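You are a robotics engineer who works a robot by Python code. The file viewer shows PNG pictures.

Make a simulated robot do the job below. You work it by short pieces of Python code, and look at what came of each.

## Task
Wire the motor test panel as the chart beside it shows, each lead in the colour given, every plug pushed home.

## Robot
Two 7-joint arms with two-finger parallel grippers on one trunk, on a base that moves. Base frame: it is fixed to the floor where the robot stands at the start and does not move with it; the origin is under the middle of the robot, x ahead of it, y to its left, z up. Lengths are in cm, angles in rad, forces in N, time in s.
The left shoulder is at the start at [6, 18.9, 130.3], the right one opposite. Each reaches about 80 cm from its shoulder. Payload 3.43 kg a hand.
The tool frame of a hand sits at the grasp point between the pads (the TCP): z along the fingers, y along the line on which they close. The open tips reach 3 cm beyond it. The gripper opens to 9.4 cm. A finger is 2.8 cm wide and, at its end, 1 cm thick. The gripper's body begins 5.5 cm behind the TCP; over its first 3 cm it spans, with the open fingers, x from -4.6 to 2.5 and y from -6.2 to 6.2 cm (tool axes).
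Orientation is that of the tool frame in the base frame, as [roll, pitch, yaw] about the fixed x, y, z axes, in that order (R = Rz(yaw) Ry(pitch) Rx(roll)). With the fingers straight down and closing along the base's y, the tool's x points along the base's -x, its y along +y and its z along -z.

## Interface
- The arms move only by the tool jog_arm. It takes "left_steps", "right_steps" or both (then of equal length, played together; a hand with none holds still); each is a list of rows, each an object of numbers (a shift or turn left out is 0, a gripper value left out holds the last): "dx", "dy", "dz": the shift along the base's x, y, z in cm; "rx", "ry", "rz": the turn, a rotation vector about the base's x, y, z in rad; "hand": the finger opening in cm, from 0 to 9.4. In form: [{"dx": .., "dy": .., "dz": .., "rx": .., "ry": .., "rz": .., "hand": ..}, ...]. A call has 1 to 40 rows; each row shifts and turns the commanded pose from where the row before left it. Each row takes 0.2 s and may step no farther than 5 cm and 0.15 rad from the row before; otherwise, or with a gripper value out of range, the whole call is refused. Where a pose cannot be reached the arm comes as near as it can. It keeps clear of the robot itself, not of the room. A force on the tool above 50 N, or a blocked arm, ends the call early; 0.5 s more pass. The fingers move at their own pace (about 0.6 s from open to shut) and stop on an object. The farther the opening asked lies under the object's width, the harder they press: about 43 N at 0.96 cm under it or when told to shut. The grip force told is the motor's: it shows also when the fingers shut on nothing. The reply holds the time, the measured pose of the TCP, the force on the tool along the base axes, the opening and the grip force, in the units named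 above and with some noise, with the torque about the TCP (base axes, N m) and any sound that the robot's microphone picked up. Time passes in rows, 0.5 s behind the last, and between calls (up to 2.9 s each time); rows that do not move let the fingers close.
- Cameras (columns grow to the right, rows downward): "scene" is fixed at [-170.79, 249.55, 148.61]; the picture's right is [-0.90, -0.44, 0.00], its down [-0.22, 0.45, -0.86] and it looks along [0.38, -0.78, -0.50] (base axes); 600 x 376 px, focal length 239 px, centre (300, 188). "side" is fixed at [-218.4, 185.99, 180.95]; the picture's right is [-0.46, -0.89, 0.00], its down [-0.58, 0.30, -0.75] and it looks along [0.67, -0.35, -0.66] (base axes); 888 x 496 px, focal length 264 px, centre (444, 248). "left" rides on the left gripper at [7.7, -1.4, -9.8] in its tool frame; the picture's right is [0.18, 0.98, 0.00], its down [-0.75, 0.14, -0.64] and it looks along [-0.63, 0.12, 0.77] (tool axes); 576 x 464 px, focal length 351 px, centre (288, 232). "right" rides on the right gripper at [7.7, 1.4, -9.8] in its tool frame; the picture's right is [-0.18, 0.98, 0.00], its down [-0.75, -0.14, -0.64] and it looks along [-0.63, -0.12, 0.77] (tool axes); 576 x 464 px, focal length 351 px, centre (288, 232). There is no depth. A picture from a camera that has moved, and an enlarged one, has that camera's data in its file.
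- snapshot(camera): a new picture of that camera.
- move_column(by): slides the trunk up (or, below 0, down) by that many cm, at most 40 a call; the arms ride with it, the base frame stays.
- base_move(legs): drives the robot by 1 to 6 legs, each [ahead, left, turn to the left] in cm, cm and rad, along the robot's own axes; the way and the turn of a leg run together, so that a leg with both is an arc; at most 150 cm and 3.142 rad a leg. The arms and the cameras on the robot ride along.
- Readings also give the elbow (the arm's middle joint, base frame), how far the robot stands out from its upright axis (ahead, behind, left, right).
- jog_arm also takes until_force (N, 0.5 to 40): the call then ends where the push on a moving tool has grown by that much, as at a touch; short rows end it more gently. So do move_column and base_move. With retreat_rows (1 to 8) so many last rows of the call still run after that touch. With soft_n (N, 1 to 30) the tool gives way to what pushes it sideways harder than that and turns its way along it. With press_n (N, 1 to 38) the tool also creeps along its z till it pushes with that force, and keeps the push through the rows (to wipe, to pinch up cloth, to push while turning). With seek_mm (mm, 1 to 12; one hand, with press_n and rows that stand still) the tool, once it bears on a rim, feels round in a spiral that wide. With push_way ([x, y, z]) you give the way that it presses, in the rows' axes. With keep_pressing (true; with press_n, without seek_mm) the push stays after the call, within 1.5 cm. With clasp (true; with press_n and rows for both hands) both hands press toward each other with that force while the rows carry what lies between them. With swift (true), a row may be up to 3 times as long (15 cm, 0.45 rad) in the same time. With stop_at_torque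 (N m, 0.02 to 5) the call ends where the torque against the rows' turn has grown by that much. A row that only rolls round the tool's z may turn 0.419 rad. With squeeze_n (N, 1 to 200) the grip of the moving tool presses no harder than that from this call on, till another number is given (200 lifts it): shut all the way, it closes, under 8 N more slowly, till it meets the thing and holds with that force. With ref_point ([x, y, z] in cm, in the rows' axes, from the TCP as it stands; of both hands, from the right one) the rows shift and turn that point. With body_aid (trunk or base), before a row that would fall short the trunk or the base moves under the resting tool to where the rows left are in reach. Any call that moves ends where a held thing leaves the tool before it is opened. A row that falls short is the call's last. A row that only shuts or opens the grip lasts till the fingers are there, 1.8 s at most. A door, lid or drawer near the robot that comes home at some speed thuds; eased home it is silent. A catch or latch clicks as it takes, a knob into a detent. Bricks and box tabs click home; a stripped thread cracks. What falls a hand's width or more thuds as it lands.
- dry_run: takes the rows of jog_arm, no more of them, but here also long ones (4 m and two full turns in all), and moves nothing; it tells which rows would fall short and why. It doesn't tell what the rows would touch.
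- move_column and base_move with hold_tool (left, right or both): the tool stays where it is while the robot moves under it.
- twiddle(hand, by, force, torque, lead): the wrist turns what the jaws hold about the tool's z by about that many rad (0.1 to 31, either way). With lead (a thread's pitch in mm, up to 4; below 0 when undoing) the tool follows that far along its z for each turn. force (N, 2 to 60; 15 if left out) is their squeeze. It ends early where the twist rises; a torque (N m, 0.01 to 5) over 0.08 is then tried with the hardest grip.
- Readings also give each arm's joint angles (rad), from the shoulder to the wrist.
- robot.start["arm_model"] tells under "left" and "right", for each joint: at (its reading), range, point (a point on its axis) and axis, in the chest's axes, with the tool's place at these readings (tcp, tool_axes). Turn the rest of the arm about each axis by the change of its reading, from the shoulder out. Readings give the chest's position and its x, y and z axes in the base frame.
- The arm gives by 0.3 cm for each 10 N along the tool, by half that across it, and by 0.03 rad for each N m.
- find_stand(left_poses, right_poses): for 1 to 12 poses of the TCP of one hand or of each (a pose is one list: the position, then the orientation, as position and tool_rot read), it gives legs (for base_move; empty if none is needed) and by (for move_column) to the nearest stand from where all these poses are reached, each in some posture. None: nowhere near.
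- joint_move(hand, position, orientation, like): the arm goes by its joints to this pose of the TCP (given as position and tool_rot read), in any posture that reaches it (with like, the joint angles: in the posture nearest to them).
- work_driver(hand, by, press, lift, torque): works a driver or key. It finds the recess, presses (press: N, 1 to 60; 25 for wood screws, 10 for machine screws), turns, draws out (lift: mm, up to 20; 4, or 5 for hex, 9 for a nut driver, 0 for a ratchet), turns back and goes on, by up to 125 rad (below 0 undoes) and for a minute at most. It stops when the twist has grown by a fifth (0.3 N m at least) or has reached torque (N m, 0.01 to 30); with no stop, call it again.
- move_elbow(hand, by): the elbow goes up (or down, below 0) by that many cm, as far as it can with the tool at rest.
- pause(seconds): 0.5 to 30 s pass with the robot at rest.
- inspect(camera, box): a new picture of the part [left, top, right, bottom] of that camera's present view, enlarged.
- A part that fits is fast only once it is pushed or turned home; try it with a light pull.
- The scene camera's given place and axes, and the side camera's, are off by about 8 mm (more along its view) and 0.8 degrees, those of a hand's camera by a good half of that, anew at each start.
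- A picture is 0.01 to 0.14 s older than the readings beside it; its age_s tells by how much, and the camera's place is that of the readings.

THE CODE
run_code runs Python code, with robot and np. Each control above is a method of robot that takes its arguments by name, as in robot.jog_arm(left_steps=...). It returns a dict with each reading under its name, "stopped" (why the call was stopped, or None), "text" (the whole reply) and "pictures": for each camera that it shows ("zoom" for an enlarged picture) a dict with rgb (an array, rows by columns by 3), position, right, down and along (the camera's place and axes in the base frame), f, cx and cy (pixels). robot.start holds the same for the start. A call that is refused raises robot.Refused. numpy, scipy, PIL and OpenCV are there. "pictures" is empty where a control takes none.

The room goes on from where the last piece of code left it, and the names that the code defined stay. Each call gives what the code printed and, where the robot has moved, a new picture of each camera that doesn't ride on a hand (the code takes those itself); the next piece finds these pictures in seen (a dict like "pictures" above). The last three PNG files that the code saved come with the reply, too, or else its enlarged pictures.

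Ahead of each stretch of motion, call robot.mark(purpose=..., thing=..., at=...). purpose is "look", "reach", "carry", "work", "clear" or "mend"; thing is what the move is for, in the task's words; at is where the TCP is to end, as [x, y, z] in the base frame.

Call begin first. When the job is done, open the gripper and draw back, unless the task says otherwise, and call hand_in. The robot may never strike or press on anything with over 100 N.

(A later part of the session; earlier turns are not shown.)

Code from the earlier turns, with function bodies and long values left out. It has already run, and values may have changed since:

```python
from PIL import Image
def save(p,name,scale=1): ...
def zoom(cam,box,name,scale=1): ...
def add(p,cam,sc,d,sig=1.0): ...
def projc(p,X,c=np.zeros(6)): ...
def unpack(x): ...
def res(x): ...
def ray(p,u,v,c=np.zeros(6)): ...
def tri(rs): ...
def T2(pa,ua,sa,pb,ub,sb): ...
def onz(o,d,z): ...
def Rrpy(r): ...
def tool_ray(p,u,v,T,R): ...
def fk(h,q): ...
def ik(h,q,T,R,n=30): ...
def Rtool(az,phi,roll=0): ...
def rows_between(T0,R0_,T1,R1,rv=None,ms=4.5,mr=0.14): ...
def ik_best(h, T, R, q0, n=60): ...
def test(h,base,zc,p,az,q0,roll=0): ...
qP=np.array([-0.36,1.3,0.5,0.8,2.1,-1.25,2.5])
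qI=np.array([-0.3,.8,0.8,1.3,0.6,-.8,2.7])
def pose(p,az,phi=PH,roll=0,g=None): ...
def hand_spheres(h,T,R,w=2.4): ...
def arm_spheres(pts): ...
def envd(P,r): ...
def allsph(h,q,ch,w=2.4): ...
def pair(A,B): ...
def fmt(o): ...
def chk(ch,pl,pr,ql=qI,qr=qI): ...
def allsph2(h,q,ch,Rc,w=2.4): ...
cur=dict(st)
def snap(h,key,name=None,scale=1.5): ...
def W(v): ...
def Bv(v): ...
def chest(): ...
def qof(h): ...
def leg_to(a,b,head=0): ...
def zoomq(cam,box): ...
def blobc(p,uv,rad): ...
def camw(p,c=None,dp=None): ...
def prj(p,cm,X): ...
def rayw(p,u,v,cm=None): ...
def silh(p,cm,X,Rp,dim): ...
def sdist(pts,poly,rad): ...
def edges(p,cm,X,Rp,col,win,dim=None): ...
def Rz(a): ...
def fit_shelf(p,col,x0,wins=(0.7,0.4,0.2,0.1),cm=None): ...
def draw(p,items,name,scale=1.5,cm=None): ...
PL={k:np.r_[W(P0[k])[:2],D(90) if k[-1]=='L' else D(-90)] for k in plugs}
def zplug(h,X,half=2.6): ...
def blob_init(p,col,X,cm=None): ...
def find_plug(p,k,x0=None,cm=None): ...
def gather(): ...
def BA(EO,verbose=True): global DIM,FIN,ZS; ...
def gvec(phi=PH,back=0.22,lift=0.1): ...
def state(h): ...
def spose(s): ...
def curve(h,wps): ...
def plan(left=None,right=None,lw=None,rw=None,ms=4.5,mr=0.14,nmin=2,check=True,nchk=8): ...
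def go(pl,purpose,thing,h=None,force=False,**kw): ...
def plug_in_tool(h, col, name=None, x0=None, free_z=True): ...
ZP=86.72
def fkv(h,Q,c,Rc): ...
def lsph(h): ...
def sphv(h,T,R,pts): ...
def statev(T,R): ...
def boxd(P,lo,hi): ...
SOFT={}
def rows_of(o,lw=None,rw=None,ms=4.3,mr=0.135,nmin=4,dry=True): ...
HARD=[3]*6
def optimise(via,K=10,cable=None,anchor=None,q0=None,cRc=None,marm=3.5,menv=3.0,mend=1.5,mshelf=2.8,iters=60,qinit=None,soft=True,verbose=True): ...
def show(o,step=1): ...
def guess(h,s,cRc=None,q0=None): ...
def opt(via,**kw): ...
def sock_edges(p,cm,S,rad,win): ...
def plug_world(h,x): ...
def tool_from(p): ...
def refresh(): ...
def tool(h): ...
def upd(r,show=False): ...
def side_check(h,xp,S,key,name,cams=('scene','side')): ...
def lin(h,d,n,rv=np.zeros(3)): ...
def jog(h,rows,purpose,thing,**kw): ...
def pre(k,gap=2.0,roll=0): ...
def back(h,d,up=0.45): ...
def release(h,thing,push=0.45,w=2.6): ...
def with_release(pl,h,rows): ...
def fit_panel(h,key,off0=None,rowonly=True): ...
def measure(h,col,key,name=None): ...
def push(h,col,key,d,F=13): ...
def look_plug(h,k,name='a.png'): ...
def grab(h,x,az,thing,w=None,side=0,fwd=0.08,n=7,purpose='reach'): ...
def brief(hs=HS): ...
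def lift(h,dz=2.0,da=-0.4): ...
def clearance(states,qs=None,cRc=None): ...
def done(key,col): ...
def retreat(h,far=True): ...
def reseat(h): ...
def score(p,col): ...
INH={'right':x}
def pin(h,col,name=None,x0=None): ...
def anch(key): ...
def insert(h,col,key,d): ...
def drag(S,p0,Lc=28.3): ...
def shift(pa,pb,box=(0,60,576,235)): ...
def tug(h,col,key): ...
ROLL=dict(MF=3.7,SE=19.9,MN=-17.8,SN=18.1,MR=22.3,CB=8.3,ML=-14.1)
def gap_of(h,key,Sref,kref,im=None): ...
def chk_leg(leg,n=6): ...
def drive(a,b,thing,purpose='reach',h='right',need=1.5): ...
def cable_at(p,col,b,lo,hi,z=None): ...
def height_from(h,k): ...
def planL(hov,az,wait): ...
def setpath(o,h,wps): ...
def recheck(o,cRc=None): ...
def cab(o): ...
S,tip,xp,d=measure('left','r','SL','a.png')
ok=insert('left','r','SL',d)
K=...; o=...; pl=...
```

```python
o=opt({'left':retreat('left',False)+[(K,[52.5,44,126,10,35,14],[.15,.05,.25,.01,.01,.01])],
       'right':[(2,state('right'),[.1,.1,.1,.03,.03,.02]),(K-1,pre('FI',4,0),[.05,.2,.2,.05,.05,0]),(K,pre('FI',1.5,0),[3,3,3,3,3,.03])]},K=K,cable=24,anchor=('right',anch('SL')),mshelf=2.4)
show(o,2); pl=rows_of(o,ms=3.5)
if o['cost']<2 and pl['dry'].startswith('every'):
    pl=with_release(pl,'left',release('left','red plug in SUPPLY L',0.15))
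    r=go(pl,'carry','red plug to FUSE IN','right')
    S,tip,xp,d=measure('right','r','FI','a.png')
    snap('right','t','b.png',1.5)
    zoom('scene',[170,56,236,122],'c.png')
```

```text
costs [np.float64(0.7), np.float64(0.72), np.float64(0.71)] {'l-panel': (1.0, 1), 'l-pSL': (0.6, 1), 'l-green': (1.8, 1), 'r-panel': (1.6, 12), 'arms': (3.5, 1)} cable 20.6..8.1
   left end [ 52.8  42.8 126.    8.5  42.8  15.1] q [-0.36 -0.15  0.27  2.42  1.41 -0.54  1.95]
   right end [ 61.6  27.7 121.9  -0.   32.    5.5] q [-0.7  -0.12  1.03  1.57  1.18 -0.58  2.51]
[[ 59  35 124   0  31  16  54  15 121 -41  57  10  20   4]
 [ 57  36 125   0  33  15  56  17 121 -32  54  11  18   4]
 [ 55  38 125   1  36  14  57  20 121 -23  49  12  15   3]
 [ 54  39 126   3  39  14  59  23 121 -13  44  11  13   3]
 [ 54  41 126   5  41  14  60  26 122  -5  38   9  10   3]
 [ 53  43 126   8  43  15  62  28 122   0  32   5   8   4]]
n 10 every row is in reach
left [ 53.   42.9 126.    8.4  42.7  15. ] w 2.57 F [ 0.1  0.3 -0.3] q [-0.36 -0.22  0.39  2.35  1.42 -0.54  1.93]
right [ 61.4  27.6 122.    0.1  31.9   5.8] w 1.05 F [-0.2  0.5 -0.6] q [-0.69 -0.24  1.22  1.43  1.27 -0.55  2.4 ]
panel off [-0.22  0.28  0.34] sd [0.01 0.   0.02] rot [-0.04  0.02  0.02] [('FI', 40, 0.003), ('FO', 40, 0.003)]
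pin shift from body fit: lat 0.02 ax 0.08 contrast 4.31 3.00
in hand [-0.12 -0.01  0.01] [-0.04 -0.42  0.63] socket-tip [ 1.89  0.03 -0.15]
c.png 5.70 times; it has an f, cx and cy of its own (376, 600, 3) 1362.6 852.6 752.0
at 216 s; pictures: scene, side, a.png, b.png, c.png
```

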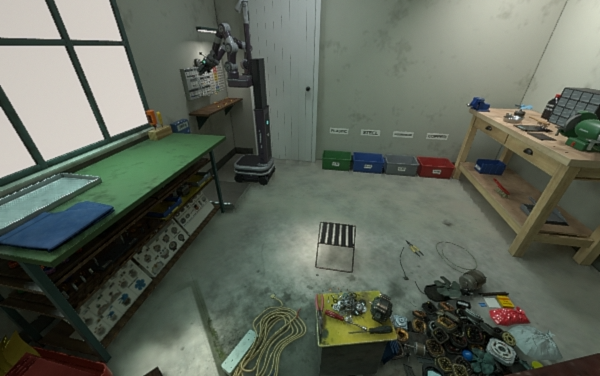

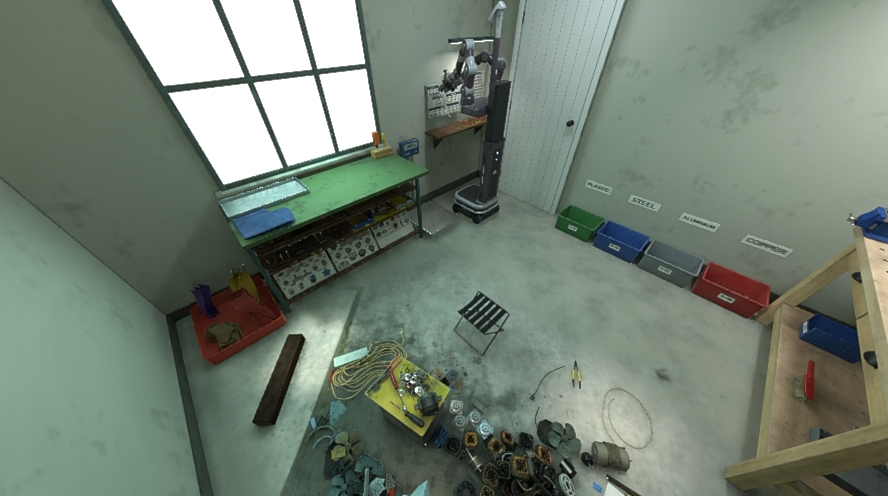

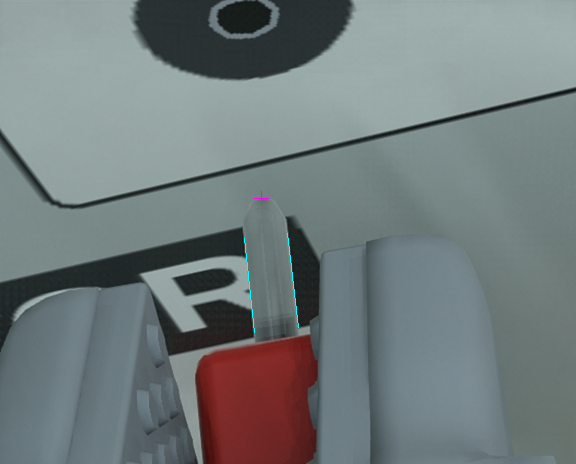

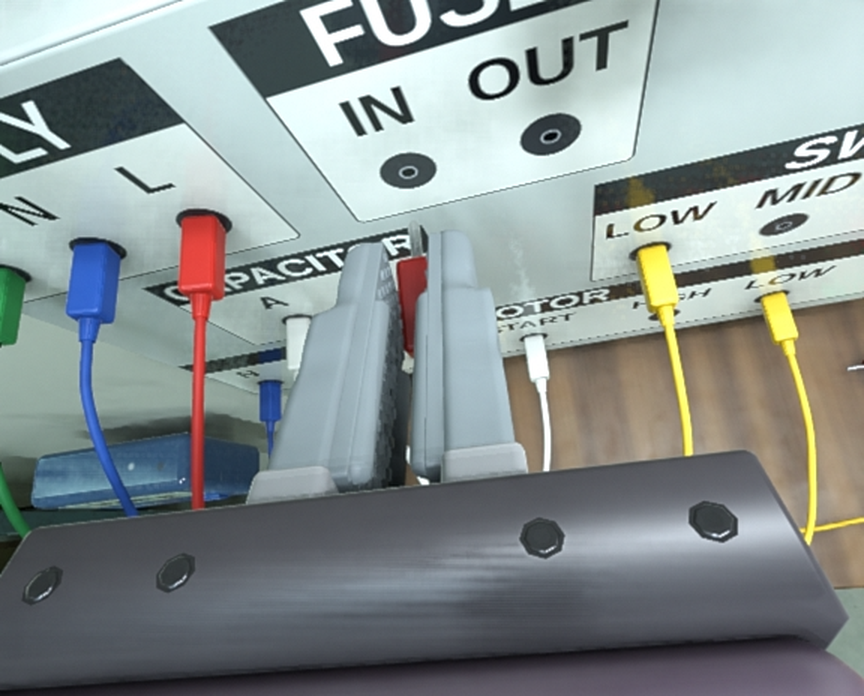

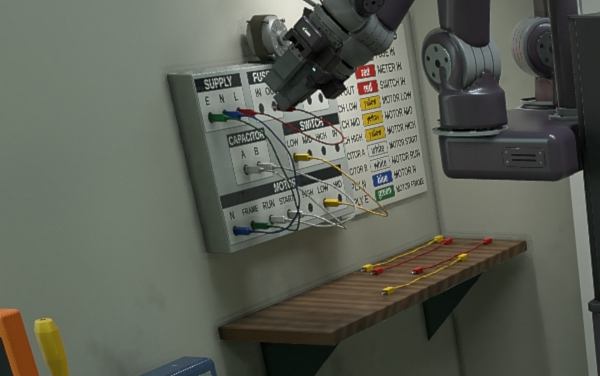

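```python
ok=insert('right','r','FI',d); print(ok); ROLL['FI']=6
snap('right','t','b.png',1.5)
zoom('scene',[180,10,250,70],'a.png'); zoom('side',[430,10,520,90],'c.png')
print({k:v for k,v in cur.items() if 'elbow' in k}, W(cur['left_elbow']) if 'left_elbow' in cur else None)
```

```text
>> stopped in row 16 (right hand): the force on the tool changed by as much as was asked; the commanded pose now lies on the row's line, as far along as the tool got
right [ 64.46  27.55 121.73  -0.08  32.27   5.78] w 1.05 F [-3.5 -1.8  1.1] M [-0.02  0.06 -0.01]
went in 1.14 snap False
NOT HOME
False
a.png 6.27 times; it has an f, cx and cy of its own (376, 600, 3) 1498.9 832.7 1115.5
c.png 6.20 times; it has an f, cx and cy of its own (496, 888, 3) 1637.5 251.8 1475.6
{'left_elbow': [7.73, 46.27, 162.54], 'right_elbow': [23.41, 20.99, 152.4]} [ 20.21  42.33 162.54]
at 220 s; pictures: scene, side, b.png, a.png, c.png
```

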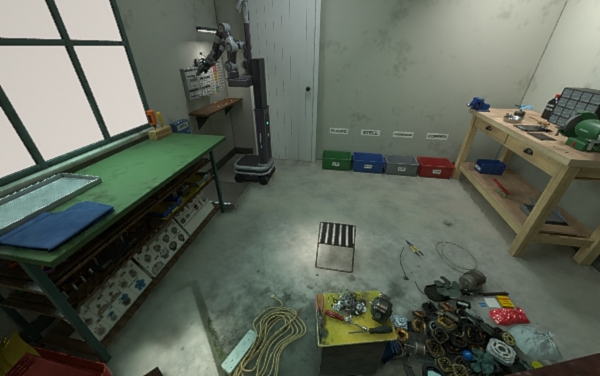

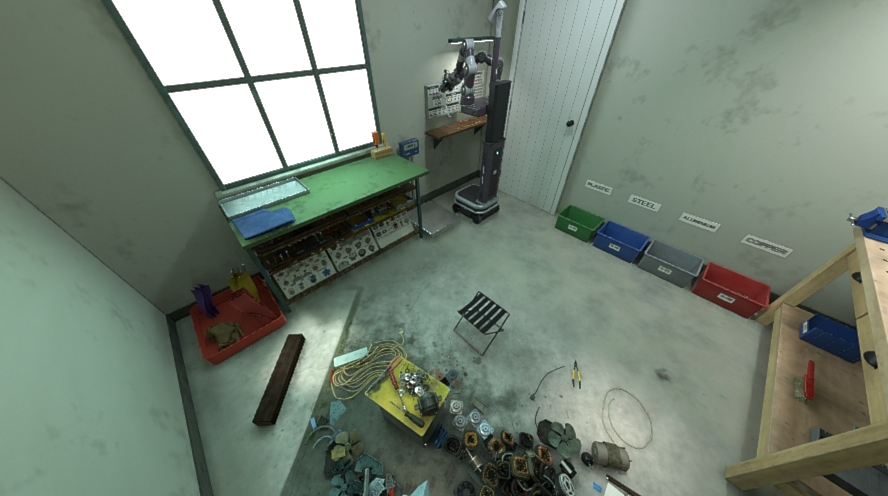

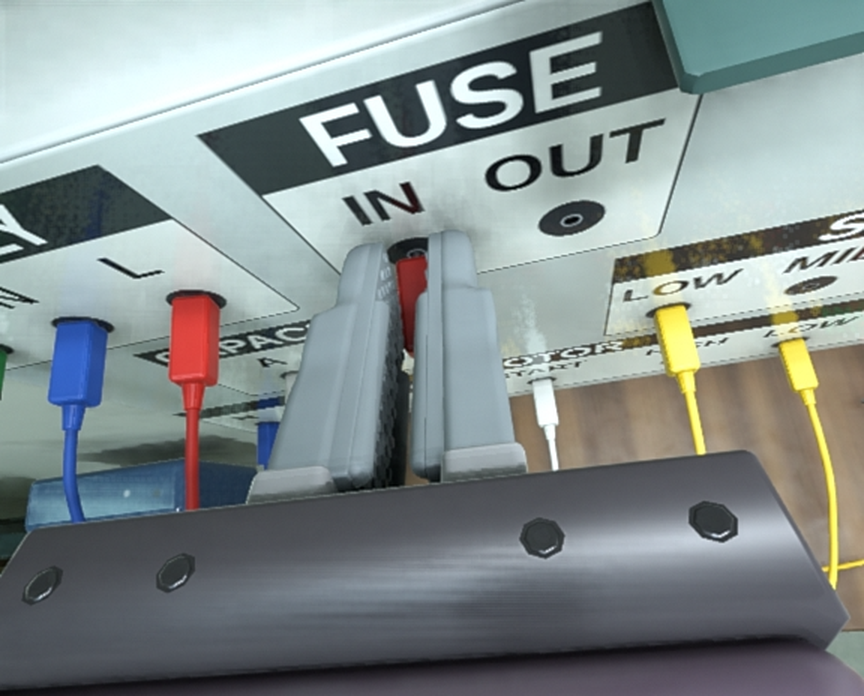

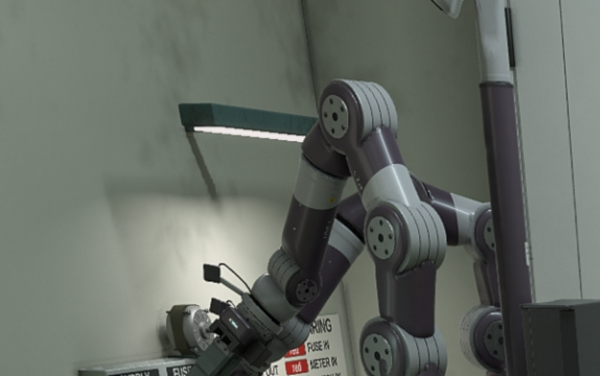

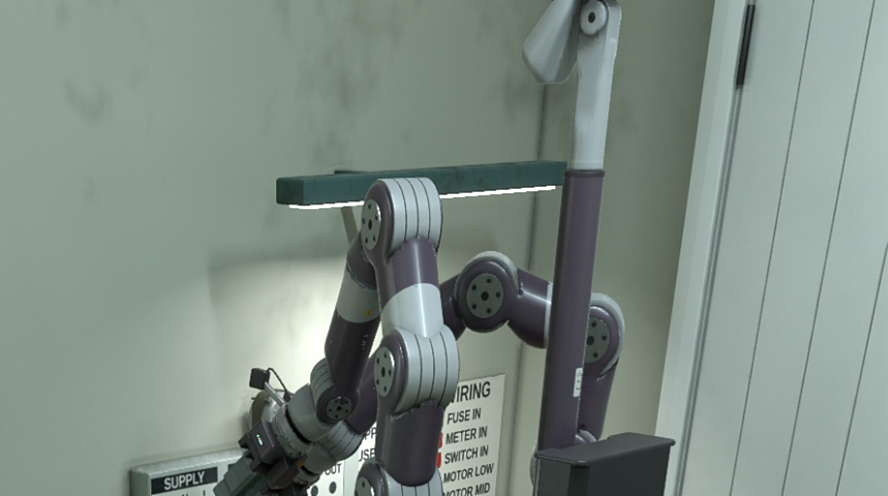

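```python
s0=state('right')
r=jog('right',lin('right',[1.0,0.03,0],8),'work','push the red plug home in FUSE IN',until_force=15)
print(state('right')-s0)
zp=zoomq('right',[225,120,325,200]); Image.fromarray(zp['rgb'].astype(np.uint8)).save('a.png')
```

```text
>> heard: snap
right [ 64.74  27.68 121.65  -0.17  32.89   5.54] w 1.05 F [-15.9  -4.2   1.7] M [-0.11  0.33 -0.08]
[ 0.28  0.13 -0.09 -0.09  0.62 -0.24]
at 222 s; pictures: scene, side, a.png
```

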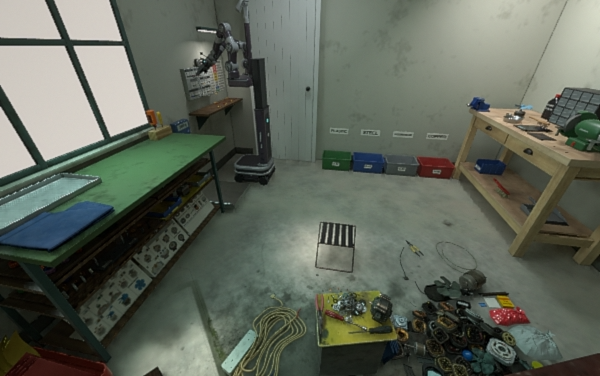

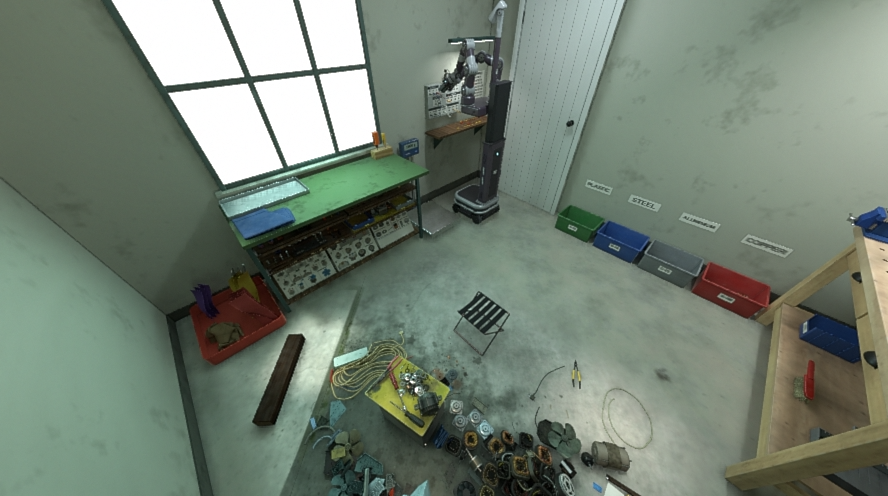

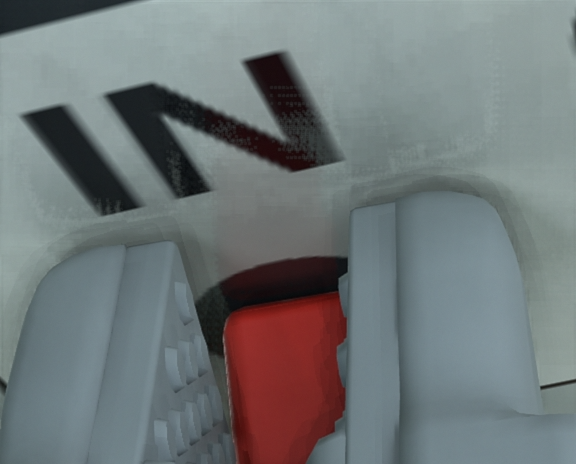

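```python
r=jog('right',lin('right',[-0.86,-0.08,0],9),'work','light pull on the red plug in FUSE IN',until_force=19)
zp=zoomq('right',[225,120,325,200]); Image.fromarray(zp['rgb'].astype(np.uint8)).save('a.png')
done('FI','r')
```

```text
right [ 64.7   27.6  121.75  -0.22  32.38   5.6 ] w 1.05 F [-0.5 -2.2  1.8] M [-0.03  0.1  -0.02]
at 224 s; pictures: scene, side, a.png
```

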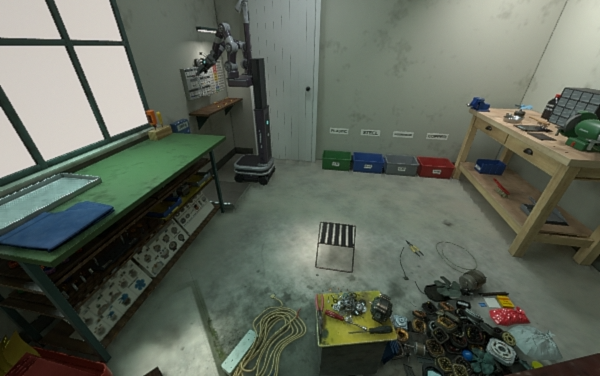

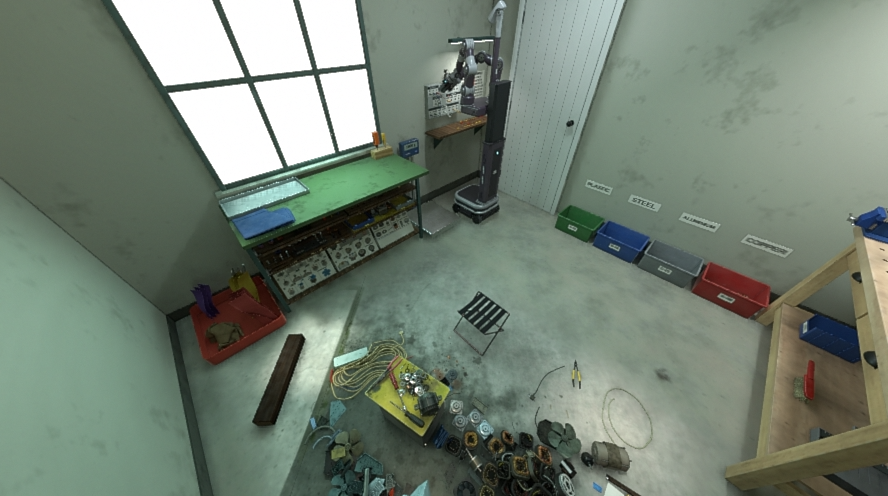

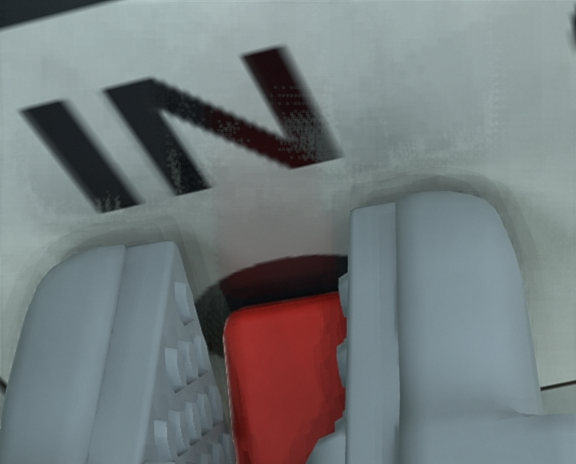

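```python
r=jog('right',lin('right',[-0.2,0,0],3),'work','light pull on the red plug in FUSE IN',until_force=3.5)
SOFT['red1']=([49,27,114],[66,35.7,122.5])
print(chest())
def at_base(a,b,z=None):
    c,Rc=chest(); return np.array([a,b,c[2] if z is None else z]),Rc
def reach(h,s,cRc):
    c,Rc=cRc; T,R=spose(np.array(s,float)); best=None
    for q0 in(qP,qI,qof(h)):
        q,e=ik_best(h,Rc.T@(T-c),Rc.T@R,q0,40)
        if best is None or e<best[1]-0.02: best=(q,e)
    return best
tg={'yBR':('right',[52.1,-19.6,ZP,-88,32,0]),'yBL':('left',[52,9,ZP,86,32,0]),'rBR':('right',[54.8,-40.2,ZP,-88,32,0]),'rBL':('left',[55.7,-5,ZP,88,32,0]),
    'rCR':('right',[64.1,-38,ZP,-80,32,0]),'rCL':('left',[64.5,-3,ZP,80,32,0]),'yCR':('right',[68,-40.8,ZP,-62,32,0]),'yCL':('left',[68,-4.4,ZP,62,32,0]),
    'MH':('left',pre('MH',-1.4,5)),'WH':('right',pre('WH',-1.4,0)),'WM':('left',pre('WM',-1.4,10)),'MM':('right',pre('MM',-1.4,0)),'EO':('left',pre('EO',-1.4,10)),'WI':('right',pre('WI',-1.4,0)),'FO':('left',pre('FO',-1.4,10)),'EI':('right',pre('EI',-1.4,0))}
for ab in((12,4),(13,-5),(17,-5)):
    print(ab)
    for k,(h,s) in tg.items():
        q,e=reach(h,s,at_base(*ab)); print('  ',k,q,round(e,2))
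```

```text
right [ 64.71  27.61 121.75  -0.22  32.26   5.63] w 1.05 F [ 1.  -1.5  1.2] M [-0.    0.03 -0.05]
(array([ 11.34,  24.5 , 131.62]), array([[ 1., -0.,  0.],
       [ 0.,  1., -0.],
       [-0.,  0.,  1.]]))
(12, 4)
   yBR [-0.41  1.21  1.06  0.55  2.11 -1.16  2.81] 0.0
   yBL [-0.79  1.69  0.24  0.66  2.44 -1.42  2.73] 0.0
   rBR [ 0.16  1.21  1.09  0.51  1.6  -0.99  2.74] 0.0
   rBL [-0.91  2.05 -0.22  0.34  2.54 -1.69  2.57] 22.25
   rCR [ 0.1   1.45  0.66  0.55  1.63 -0.96  2.57] 0.0
   rCL [-0.81  2.04 -0.22  0.34  2.37 -1.55  2.4 ] 27.33
   yCR [ 0.21  1.4   0.78  0.5   1.2  -0.77  2.63] 0.0
   yCL [-0.82  2.06 -0.22  0.34  2.2  -1.37  2.26] 22.83
   MH [-0.25  0.4   1.21  1.42  0.32 -0.91  3.  ] 0.0
   WH [-0.7   0.2   1.17  1.26  1.08 -0.68  2.6 ] 0.0
   WM [-0.4   0.21  0.96  1.71  0.61 -0.8   2.76] 0.0
   MM [-0.63  0.44  1.28  1.1   0.82 -0.77  2.86] 0.0
   EO [-0.62  0.22  0.53  1.86  1.1  -0.69  2.39] 0.0
   WI [-0.57  0.14  1.14  1.45  0.82 -0.69  2.79] 0.0
   FO [-0.07  0.1   0.52  2.12  0.25 -0.63  2.82] 0.0
   EI [-0.74  0.24  0.63  1.63  1.26 -0.65  2.41] 0.0
(13, -5)
   yBR [-0.63  1.35  0.82  0.58  2.31 -1.26  2.8 ] 0.0
   yBL [-0.65  1.33  0.85  0.57  2.3  -1.25  2.8 ] 0.0
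   rBR [-0.09  1.17  1.14  0.53  1.8  -1.06  2.8 ] 0.0
   rBL [-0.82  2.11 -0.21  0.34  2.48 -1.68  2.54] 5.48
   rCR [-0.12  1.42  0.72  0.55  1.79 -1.05  2.61] 0.0
   rCL [-0.71  2.09 -0.22  0.34  2.32 -1.53  2.38] 11.8
   yCR [-0.    1.32  0.9   0.5   1.38 -0.87  2.65] 0.0
   yCL [-0.72  2.11 -0.21  0.34  2.14 -1.36  2.25] 7.23
   MH [ 0.09  1.21 -0.18  2.39 -0.04 -1.28  3.  ] 2.79
   WH [-0.88  0.37  1.13  0.97  1.45 -0.73  2.32] 0.0
   WM [-0.09  0.25  0.83  1.94  0.21 -0.9   2.91] 0.0
   MM [-0.84  0.57  1.25  0.82  1.21 -0.74  2.58] 0.0
   EO [-0.38  0.1   0.56  2.06  0.7  -0.66  2.62] 0.0
   WI [-0.79  0.24  1.16  1.18  1.23 -0.7   2.51] 0.0
   FO [ 0.26  0.49 -0.15  2.5  -0.2  -0.73  3.  ] 0.35
   EI [-0.91  0.41  0.59  1.36  1.58 -0.74  2.16] 0.0
(17, -5)
   yBR [-0.69  1.23  1.01  0.57  2.35 -1.23  2.87] 0.0
   yBL [-0.72  1.22  1.03  0.57  2.33 -1.22  2.87] 0.0
   rBR [-0.1   1.07  1.28  0.61  1.75 -1.04  2.92] 0.0
   rBL [-0.87  2.03 -0.11  0.41  2.53 -1.66  2.63] 0.01
   rCR [-0.13  1.26  1.    0.52  1.75 -1.04  2.71] 0.0
   rCL [-0.76  2.11 -0.21  0.34  2.35 -1.58  2.43] 5.21
   yCR [-0.    1.18  1.13  0.5   1.31 -0.89  2.77] 0.0
   yCL [-0.78  2.13 -0.21  0.34  2.17 -1.41  2.3 ] 0.82
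   MH [ 0.11  1.23 -0.16  2.51 -0.06 -1.44  3.  ] 1.53
   WH [-0.96  0.35  1.02  1.2   1.4  -0.79  2.47] 0.0
   WM [-0.11  0.18  0.88  2.06  0.21 -1.    2.93] 0.0
   MM [-0.92  0.5   1.26  0.96  1.21 -0.81  2.68] 0.0
   EO [-0.44  0.    0.59  2.19  0.72 -0.73  2.66] 0.0
   WI [-0.87  0.21  1.1   1.37  1.21 -0.77  2.62] 0.0
   FO [ 0.31  0.31  0.07  2.53 -0.24 -0.8   3.  ] 0.05
   EI [-0.99  0.32  0.66  1.43  1.59 -0.79  2.23] 0.0
at 224 s; pictures: scene, side
```

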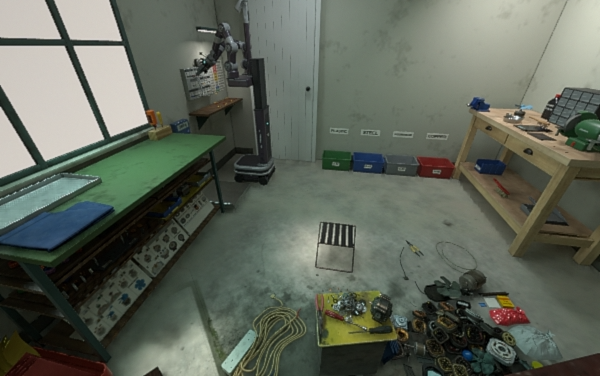

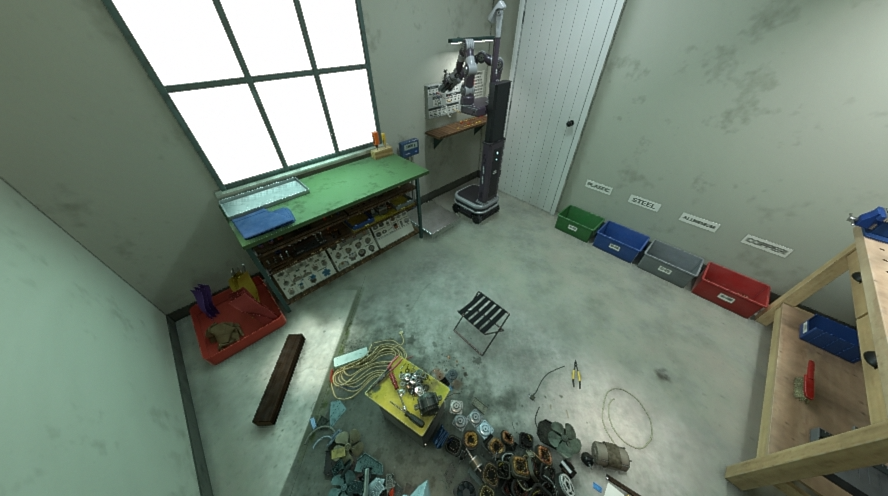

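```python
K=6
o=opt({'right':retreat('right',False)+[(K,[53,22,125,-18,40,3],[.15,.05,.25,.01,.01,.01])]},K=K,mshelf=2.4)
show(o); pl=rows_of(o,ms=3.5)
if o['cost']<2 and pl['dry'].startswith('every'):
    pl=with_release(pl,'right',release('right','red plug in FUSE IN',0.2))
    r=go(pl,'clear','red plug in FUSE IN','right')
    leg=leg_to(12,4); print(leg); print(chk_leg(leg))
    zoom('scene',[170,56,236,122],'c.png'); snap('right','t','b.png',1.5)
```

```text
costs [np.float64(0.78), np.float64(0.78), np.float64(0.78)] {'r-panel': (1.2, 1), 'r-motor': (2.7, 1), 'r-pFI': (0.7, 1), 'r-red1': (0.6, 1), 'arms': (3.5, 1)} 
   right end [ 53.1  23.2 125.   -4.6  24.6   5.4] q [-0.88 -0.15  0.74  2.13  1.15 -0.92  2.82]
[[ 62  28 123  -1  26   7   3]
 [ 59  27 124  -1  24   7   3]
 [ 57  27 125  -1  23   7   4]
 [ 56  26 125  -2  23   6   4]
 [ 54  24 125  -3  24   6   5]
 [ 53  23 125  -5  25   5   6]]
n 6 every row is in reach
left [ 53.   42.9 126.1   8.4  42.6  15.1] w 2.57 F [-1.5 -0.4  0.1] q [-0.36 -0.27  0.5   2.29  1.42 -0.54  1.94]
right [ 53.2  23.3 124.9  -4.   24.3   5.4] w 2.55 F [-0.1  0.7  0. ] q [-0.88 -0.33  1.01  1.96  1.19 -0.89  2.73]
[0.49231775245936443, -20.543263444375608, -0.012037921275349472]
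leg [  0.49 -20.54  -0.01] {'l-green': 2.6, 'l-red1': 2.6}
2.5697250387340347
c.png 5.70 times; it has an f, cx and cy of its own (376, 600, 3) 1362.6 852.6 752.0
at 227 s; pictures: scene, side, c.png, b.png
```

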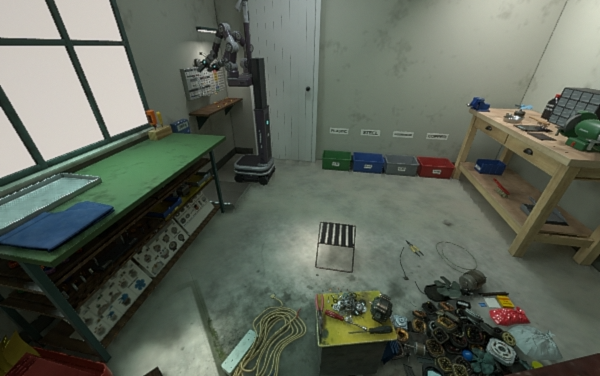

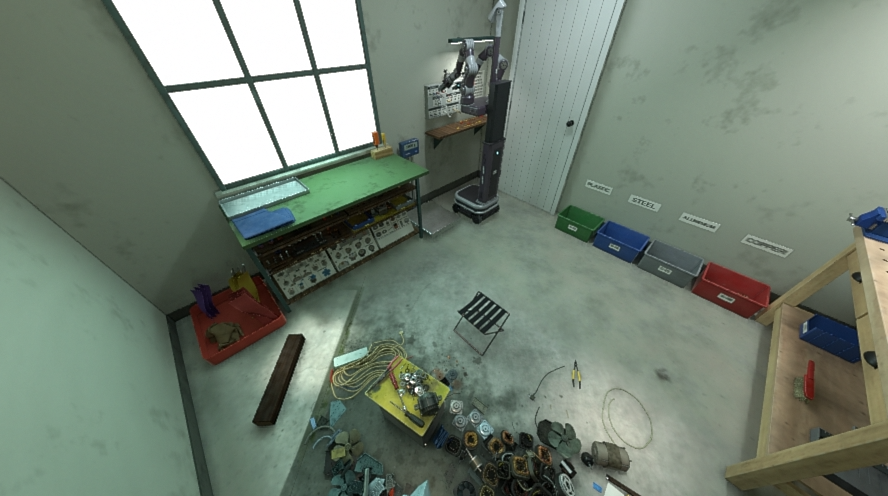

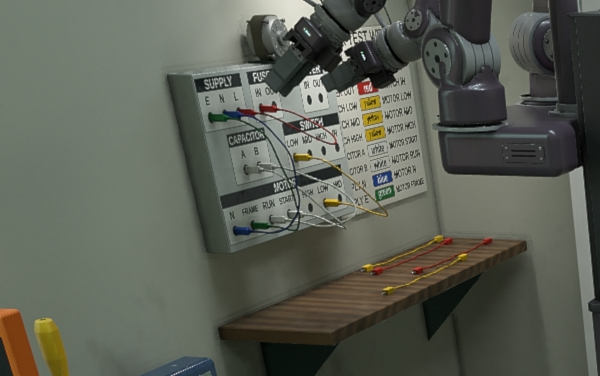

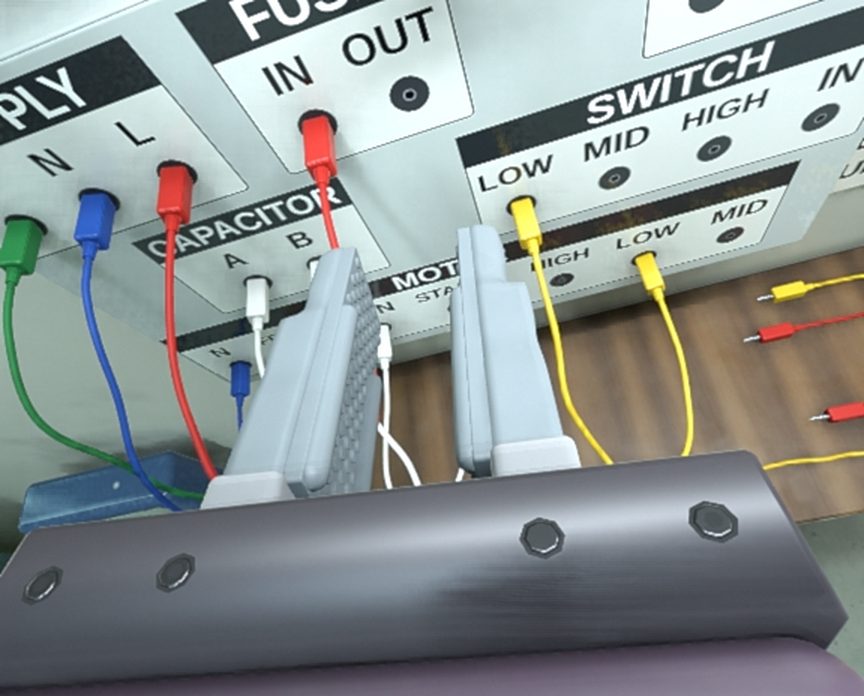

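```python
for k in('FI','SL'): gap_of('right',k,S,'FI')
drive(12,4,'yellow lead for SWITCH HIGH - MOTOR HIGH')
K=12
o=opt({'right':[(K-1,[51.8,-17.2,ZP+5,-84,33,0],[.1,.1,.1,.03,.03,.03]),(K,[52.1,-18.9,ZP+2.6,-88,32,0],HARD)]},K=K,mshelf=2.4)
show(o); pl=rows_of(o,ms=4.3)
```

```text
FI gap 0.10 roll 7 tilt [-0.24  0.27] disc pts 25 edge pts 37
SL gap 0.04 roll 19 tilt [0.01 0.24] disc pts 23 edge pts 52
leg [  0.49 -20.54   0.  ] {'l-green': 2.6, 'l-red1': 2.6}
None [] [ 11.85   3.97 132.08]
left [ 53.6  22.4 126.1   8.4  42.6  15. ] w 2.57 F [ 0.1 -0.1  0.5] q [-0.36 -0.27  0.5   2.29  1.42 -0.54  1.94]
right [ 53.9   2.9 124.9  -4.2  24.3   5.5] w 2.55 F [-0.5  0.2 -0.6] q [-0.88 -0.33  1.    1.96  1.19 -0.89  2.73]
costs [np.float64(0.84), np.float64(0.84), np.float64(0.84)] {'r-shelf': (2.6, 12), 'r-yellow1': (2.1, 9), 'arms': (3.5, 5)} 
   right end [ 52.1 -18.9  89.3 -88.   32.   -0. ] q [-0.42  1.1   1.1   0.63  2.11 -1.16  2.82]
[[ 54   1 122 -13  26   3   6]
 [ 54  -1 119 -20  27   2   5]
 [ 54  -2 116 -28  28   1   4]
 [ 54  -4 113 -35  29  -1   4]
 [ 54  -6 110 -42  30  -2   3]
 [ 53  -8 107 -49  31  -3   4]
 [ 53 -10 104 -56  31  -3   5]
 [ 53 -12 101 -63  31  -3   6]
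 [ 53 -13  98 -69  31  -3   8]
 [ 52 -15  95 -76  31  -2  10]
 [ 52 -17  92 -82  32  -1  12]
 [ 52 -19  89 -88  32   0  14]]
n 14 every row is in reach
at 229 s; pictures: scene, side, 679_zoom.png, 681_zoom.png
```

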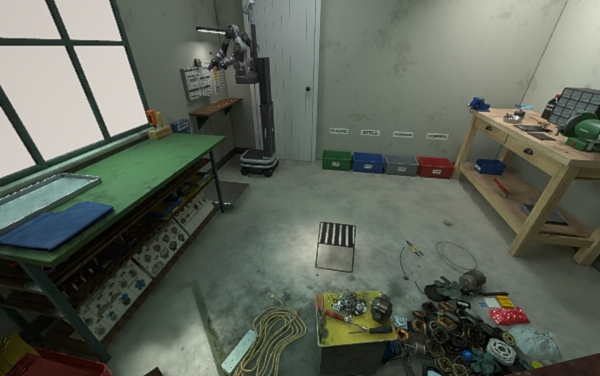

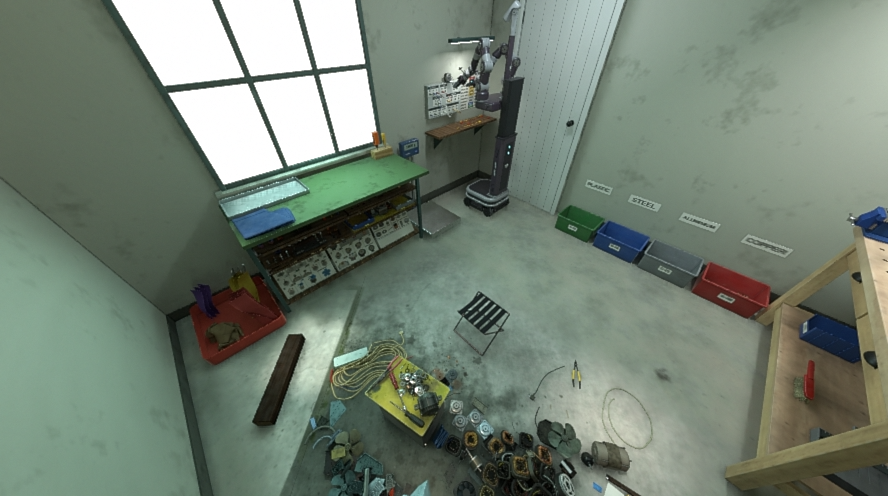

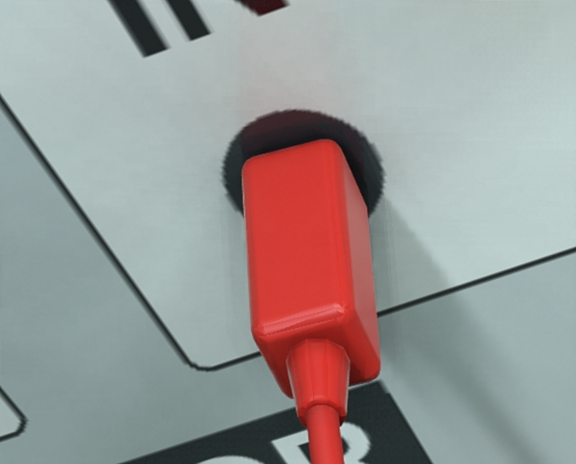

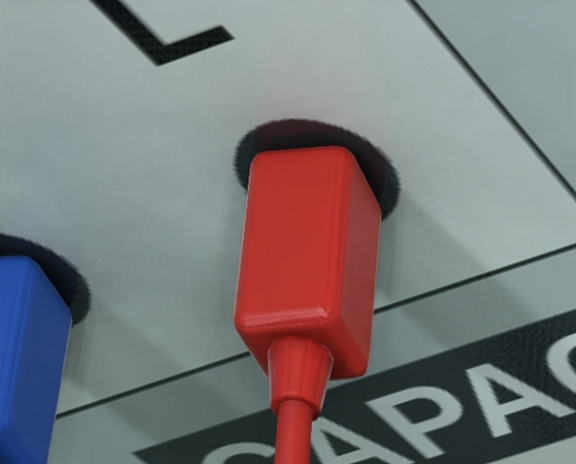

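```python
r=go(pl,'reach','right plug of the yellow lead for SWITCH HIGH - MOTOR HIGH','right')
x=look_plug('right','yBR')
snap('right','t','c.png',1.5)
p=zplug('right',np.r_[53.5,-19.6,ZP],3.5); print(cable_at(p,'r',x[1],53,57))
```

```text
left [ 53.4  22.5 126.    8.5  42.6  15. ] w 2.57 F [-1.1  0.3 -0.1] q [-0.36 -0.3   0.53  2.27  1.47 -0.54  1.88]
right [ 52.2 -18.9  89.3 -88.   32.   -0.2] w 2.55 F [0.1 0.3 0.1] q [-0.43  1.16  0.85  0.91  2.08 -1.11  2.91]
yBR [ 52.37 -19.65] -90.1 52 0.007
None
at 232 s; pictures: scene, side, a.png, c.png
```

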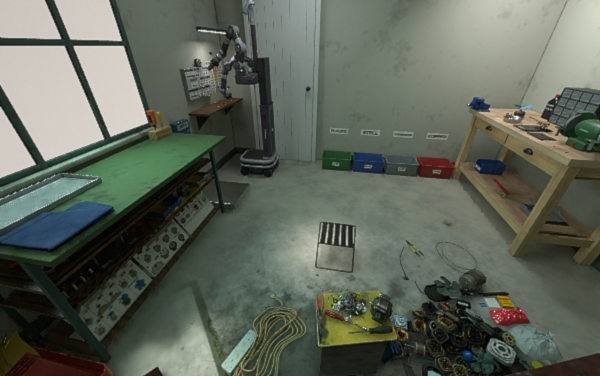

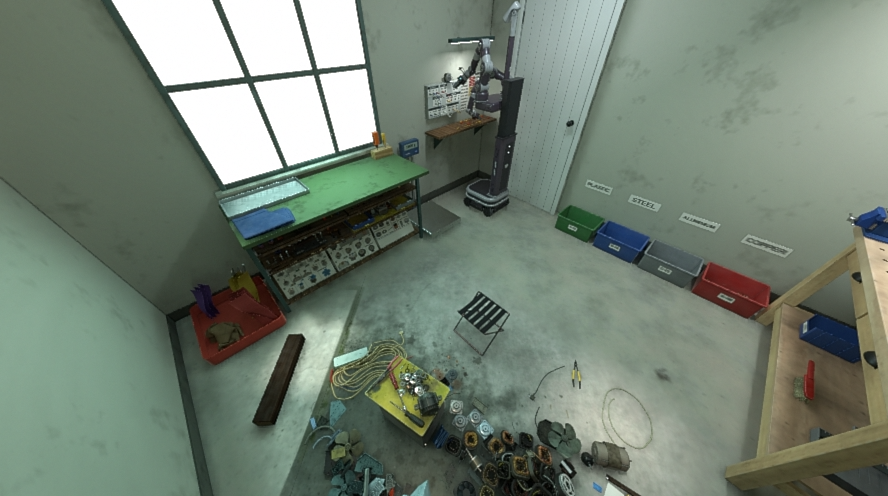

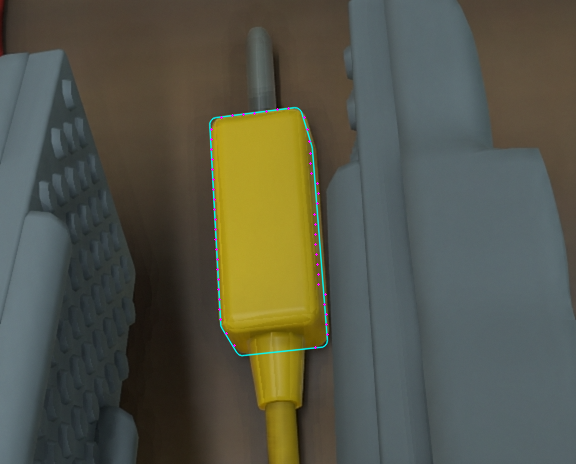

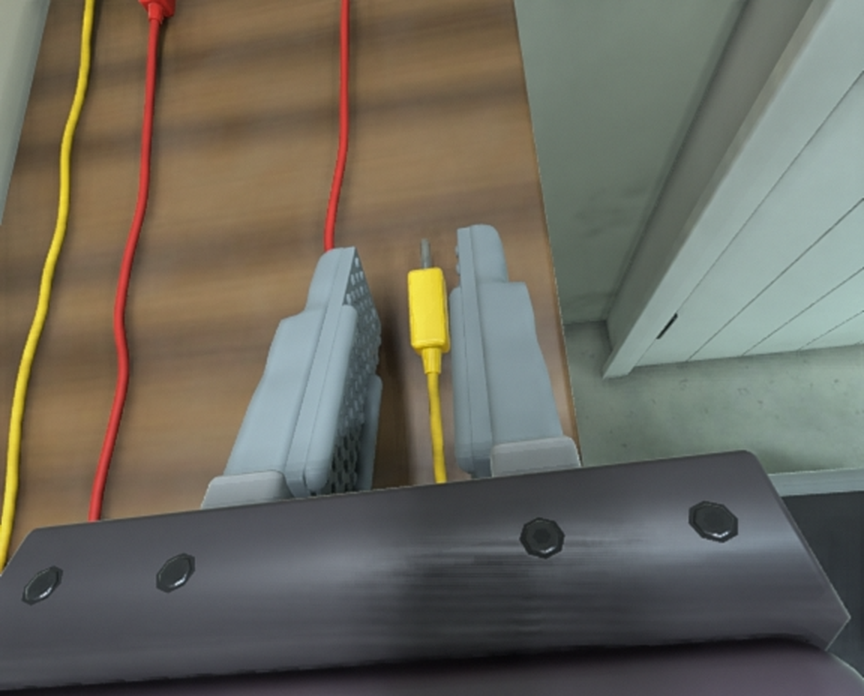

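```python
ok=grab('right',PL['yBR'],-89,'right plug of the yellow lead for SWITCH HIGH - MOTOR HIGH',w=None,side=-0.05,fwd=-0.12); print(ok)
x,p,cm=plug_in_tool('right','y','a.png'); print(x[:3],np.degrees(x[3:])); INH['right']=x.copy()
wait=np.array([53.5,-25.5,91.5,-87,78,-5.])
o=opt({'right':[lift('right',1.6,0),(8,wait,[.3,.3,.3,.1,.1,.03])]},K=8,mshelf=2.0,soft=False); dr=drag(o['S']['right'],PL['yBL']); print('drag',dr)
for az in (88,80):
    clearance({'right':o['S']['right'][-1],'left':[dr[0]-0.3,dr[1],ZP,az,32,0]},{'right':o['q']['right'],'left':guess('left',[dr[0],dr[1],ZP,az,32,0])})
```

```text
every row is in reach
  >> stopped in row 7 (right hand): the force on the tool changed by as much as was asked; the commanded pose now lies on the row's line, as far along as the tool got
left [ 53.6  22.5 126.    8.5  42.8  15.1] w 2.57 F [-0.9  0.5  0.8] q [-0.36 -0.3   0.53  2.27  1.47 -0.54  1.88]
right [ 52.3 -19.4  86.6 -89.   31.9  -0. ] w 2.55 F [-0.   0.6  0.4] q [-0.41  1.29  0.8   0.82  2.08 -1.12  2.9 ]
touch z 86.62 -> [ 52.29 -19.55  86.68 -89.02  31.83  -0.08] w 1.07 grip 42.6
True
[0.16 0.03 0.  ] [ 0.36  0.7  -0.5 ]
costs [np.float64(0.13), np.float64(0.13), np.float64(0.13)] {'r-shelf': (1.5, 1), 'arms': (14.7, 1)} 
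   right end [ 53.5 -25.5  91.5 -87.2  75.5  -5.9] q [ 0.15  0.74  0.9   1.19  2.48 -0.45  1.98]
drag [52.46  8.65  1.61]
   left [-0.79  1.76  0.15  0.63  2.47 -1.46  2.71] 0.0 {'shelf': 0.0}
   right [ 0.15  1.02  0.31  1.62  2.27 -0.35  2.21] 0.0 {}
   arms 4.2
   left [-0.82  1.61  0.36  0.65  2.38 -1.36  2.72] 0.0 {'shelf': 0.0}
   right [ 0.15  1.02  0.31  1.62  2.27 -0.35  2.21] 0.0 {}
   arms 4.7
at 235 s; pictures: scene, side, a.png
```

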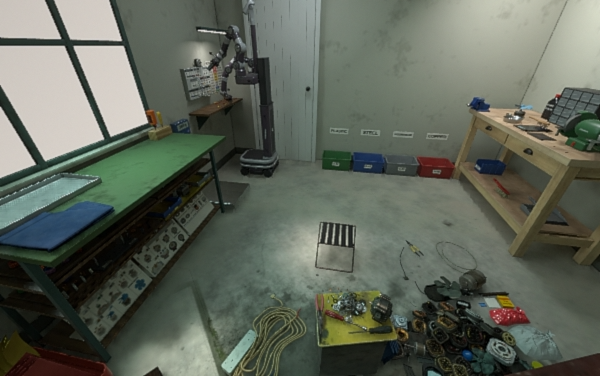

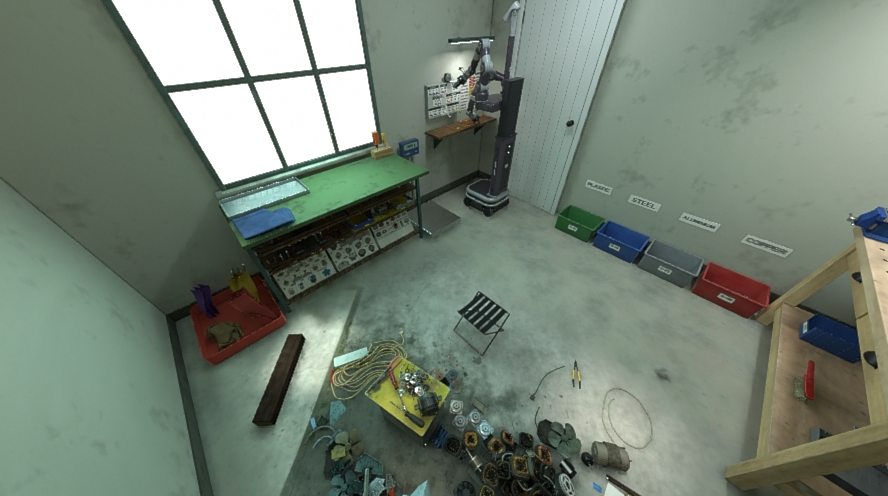

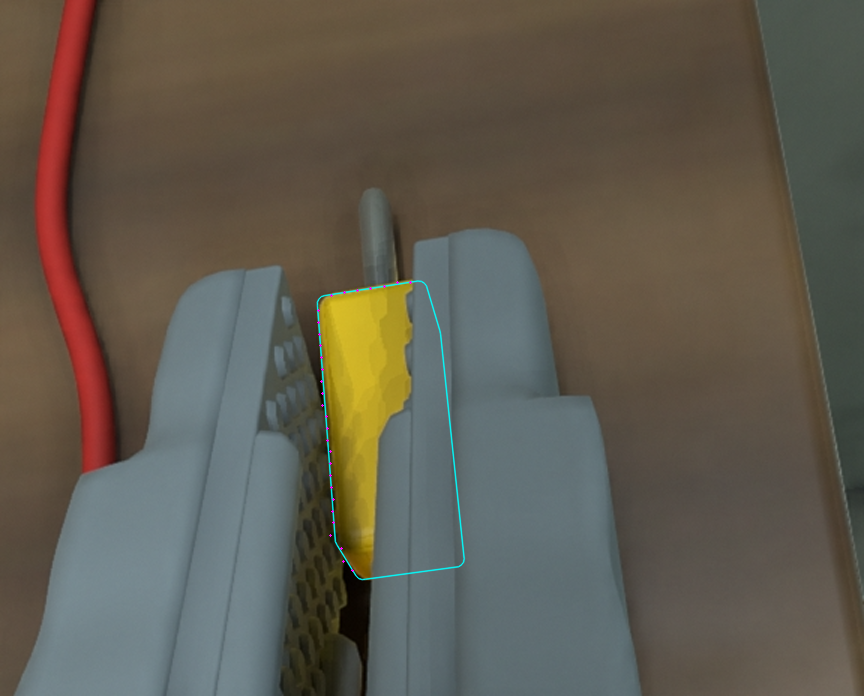

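```python
wait=np.array([53,-24,91.5,-87,78,-5.]); K=16; s0=state('right')
oo={'S':{'right':np.zeros((K,6))}}; rp=[(1,s0+[0,-0.6,1.4,0,1,0]),(4,[52.6,-22.3,90.2,-88.5,46,-1]),(10,wait),(K,wait)]
setpath(oo,'right',rp); dr=drag(oo['S']['right'],PL['yBL']); print(dr); az=82
o=opt({'left':[(K-1,[dr[0]-0.5,dr[1]-2.0,ZP+5,az-3,33,0],[.1,.1,.1,.03,.03,.03]),(K,[dr[0]-0.2,dr[1]-0.7,ZP+2.6,az,32,0],HARD)],
       'right':[(k,oo['S']['right'][k-1],[1,1,1,.3,.3,.1]) for k in(1,2,4,6,8,10,13,16)]},K=K,mshelf=2.2)
setpath(o,'right',rp); show(o); recheck(o); pl=rows_of(o,ms=4.2,lw=(0.6,2.9))
```

```text
[52.32  9.95  1.6 ]
costs [np.float64(1.25), np.float64(1.26), np.float64(1.26)] {'l-shelf': (2.6, 16), 'l-yellow1': (0.6, 11), 'r-shelf': (1.3, 1), 'arms': (3.6, 16)} 
   left end [52.1  9.3 89.3 82.  32.  -0. ] q [-0.81  1.6   0.11  0.98  2.39 -1.32  2.78]
   right end [ 53.  -24.   91.5 -87.   78.   -5. ] q [ 0.14  0.61  1.13  1.03  2.63 -0.47  1.85]
[[ 53  21 124  14  44  16  52 -20  88 -89  33   0  12]
 [ 51  20 121  19  45  17  52 -21  89 -89  36   0   9]
 [ 50  19 119  24  45  17  52 -22  90 -89  41  -1   7]
 [ 49  18 117  30  44  17  53 -22  90 -88  46  -1   7]
 [ 48  17 115  35  43  17  53 -23  91 -88  52  -2   7]
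 [ 47  17 112  40  42  17  53 -23  91 -88  59  -2   7]
 [ 47  16 110  45  40  17  53 -23  91 -88  66  -3   7]
 [ 46  15 107  49  39  16  53 -24  91 -87  72  -4   7]
 [ 46  14 105  54  37  14  53 -24  91 -87  76  -5   6]
 [ 47  13 102  58  36  13  53 -24  92 -87  78  -5   6]
 [ 47  12 100  63  34  11  53 -24  92 -87  78  -5   6]
 [ 48  11  98  67  34   9  53 -24  92 -87  78  -5   7]
 [ 49  10  96  71  33   7  53 -24  92 -87  78  -5   8]
 [ 50  10  94  74  32   4  53 -24  92 -87  78  -5   6]
 [ 51   9  91  78  32   2  53 -24  92 -87  78  -5   4]
 [ 52   9  89  82  32   0  53 -24  92 -87  78  -5   4]]
{'r-shelf': (1.3, 1), 'arms': (3.6, 16), 'l-yellow1': (0.6, 11)}
n 14 every row is in reach
at 235 s; pictures: scene, side
```

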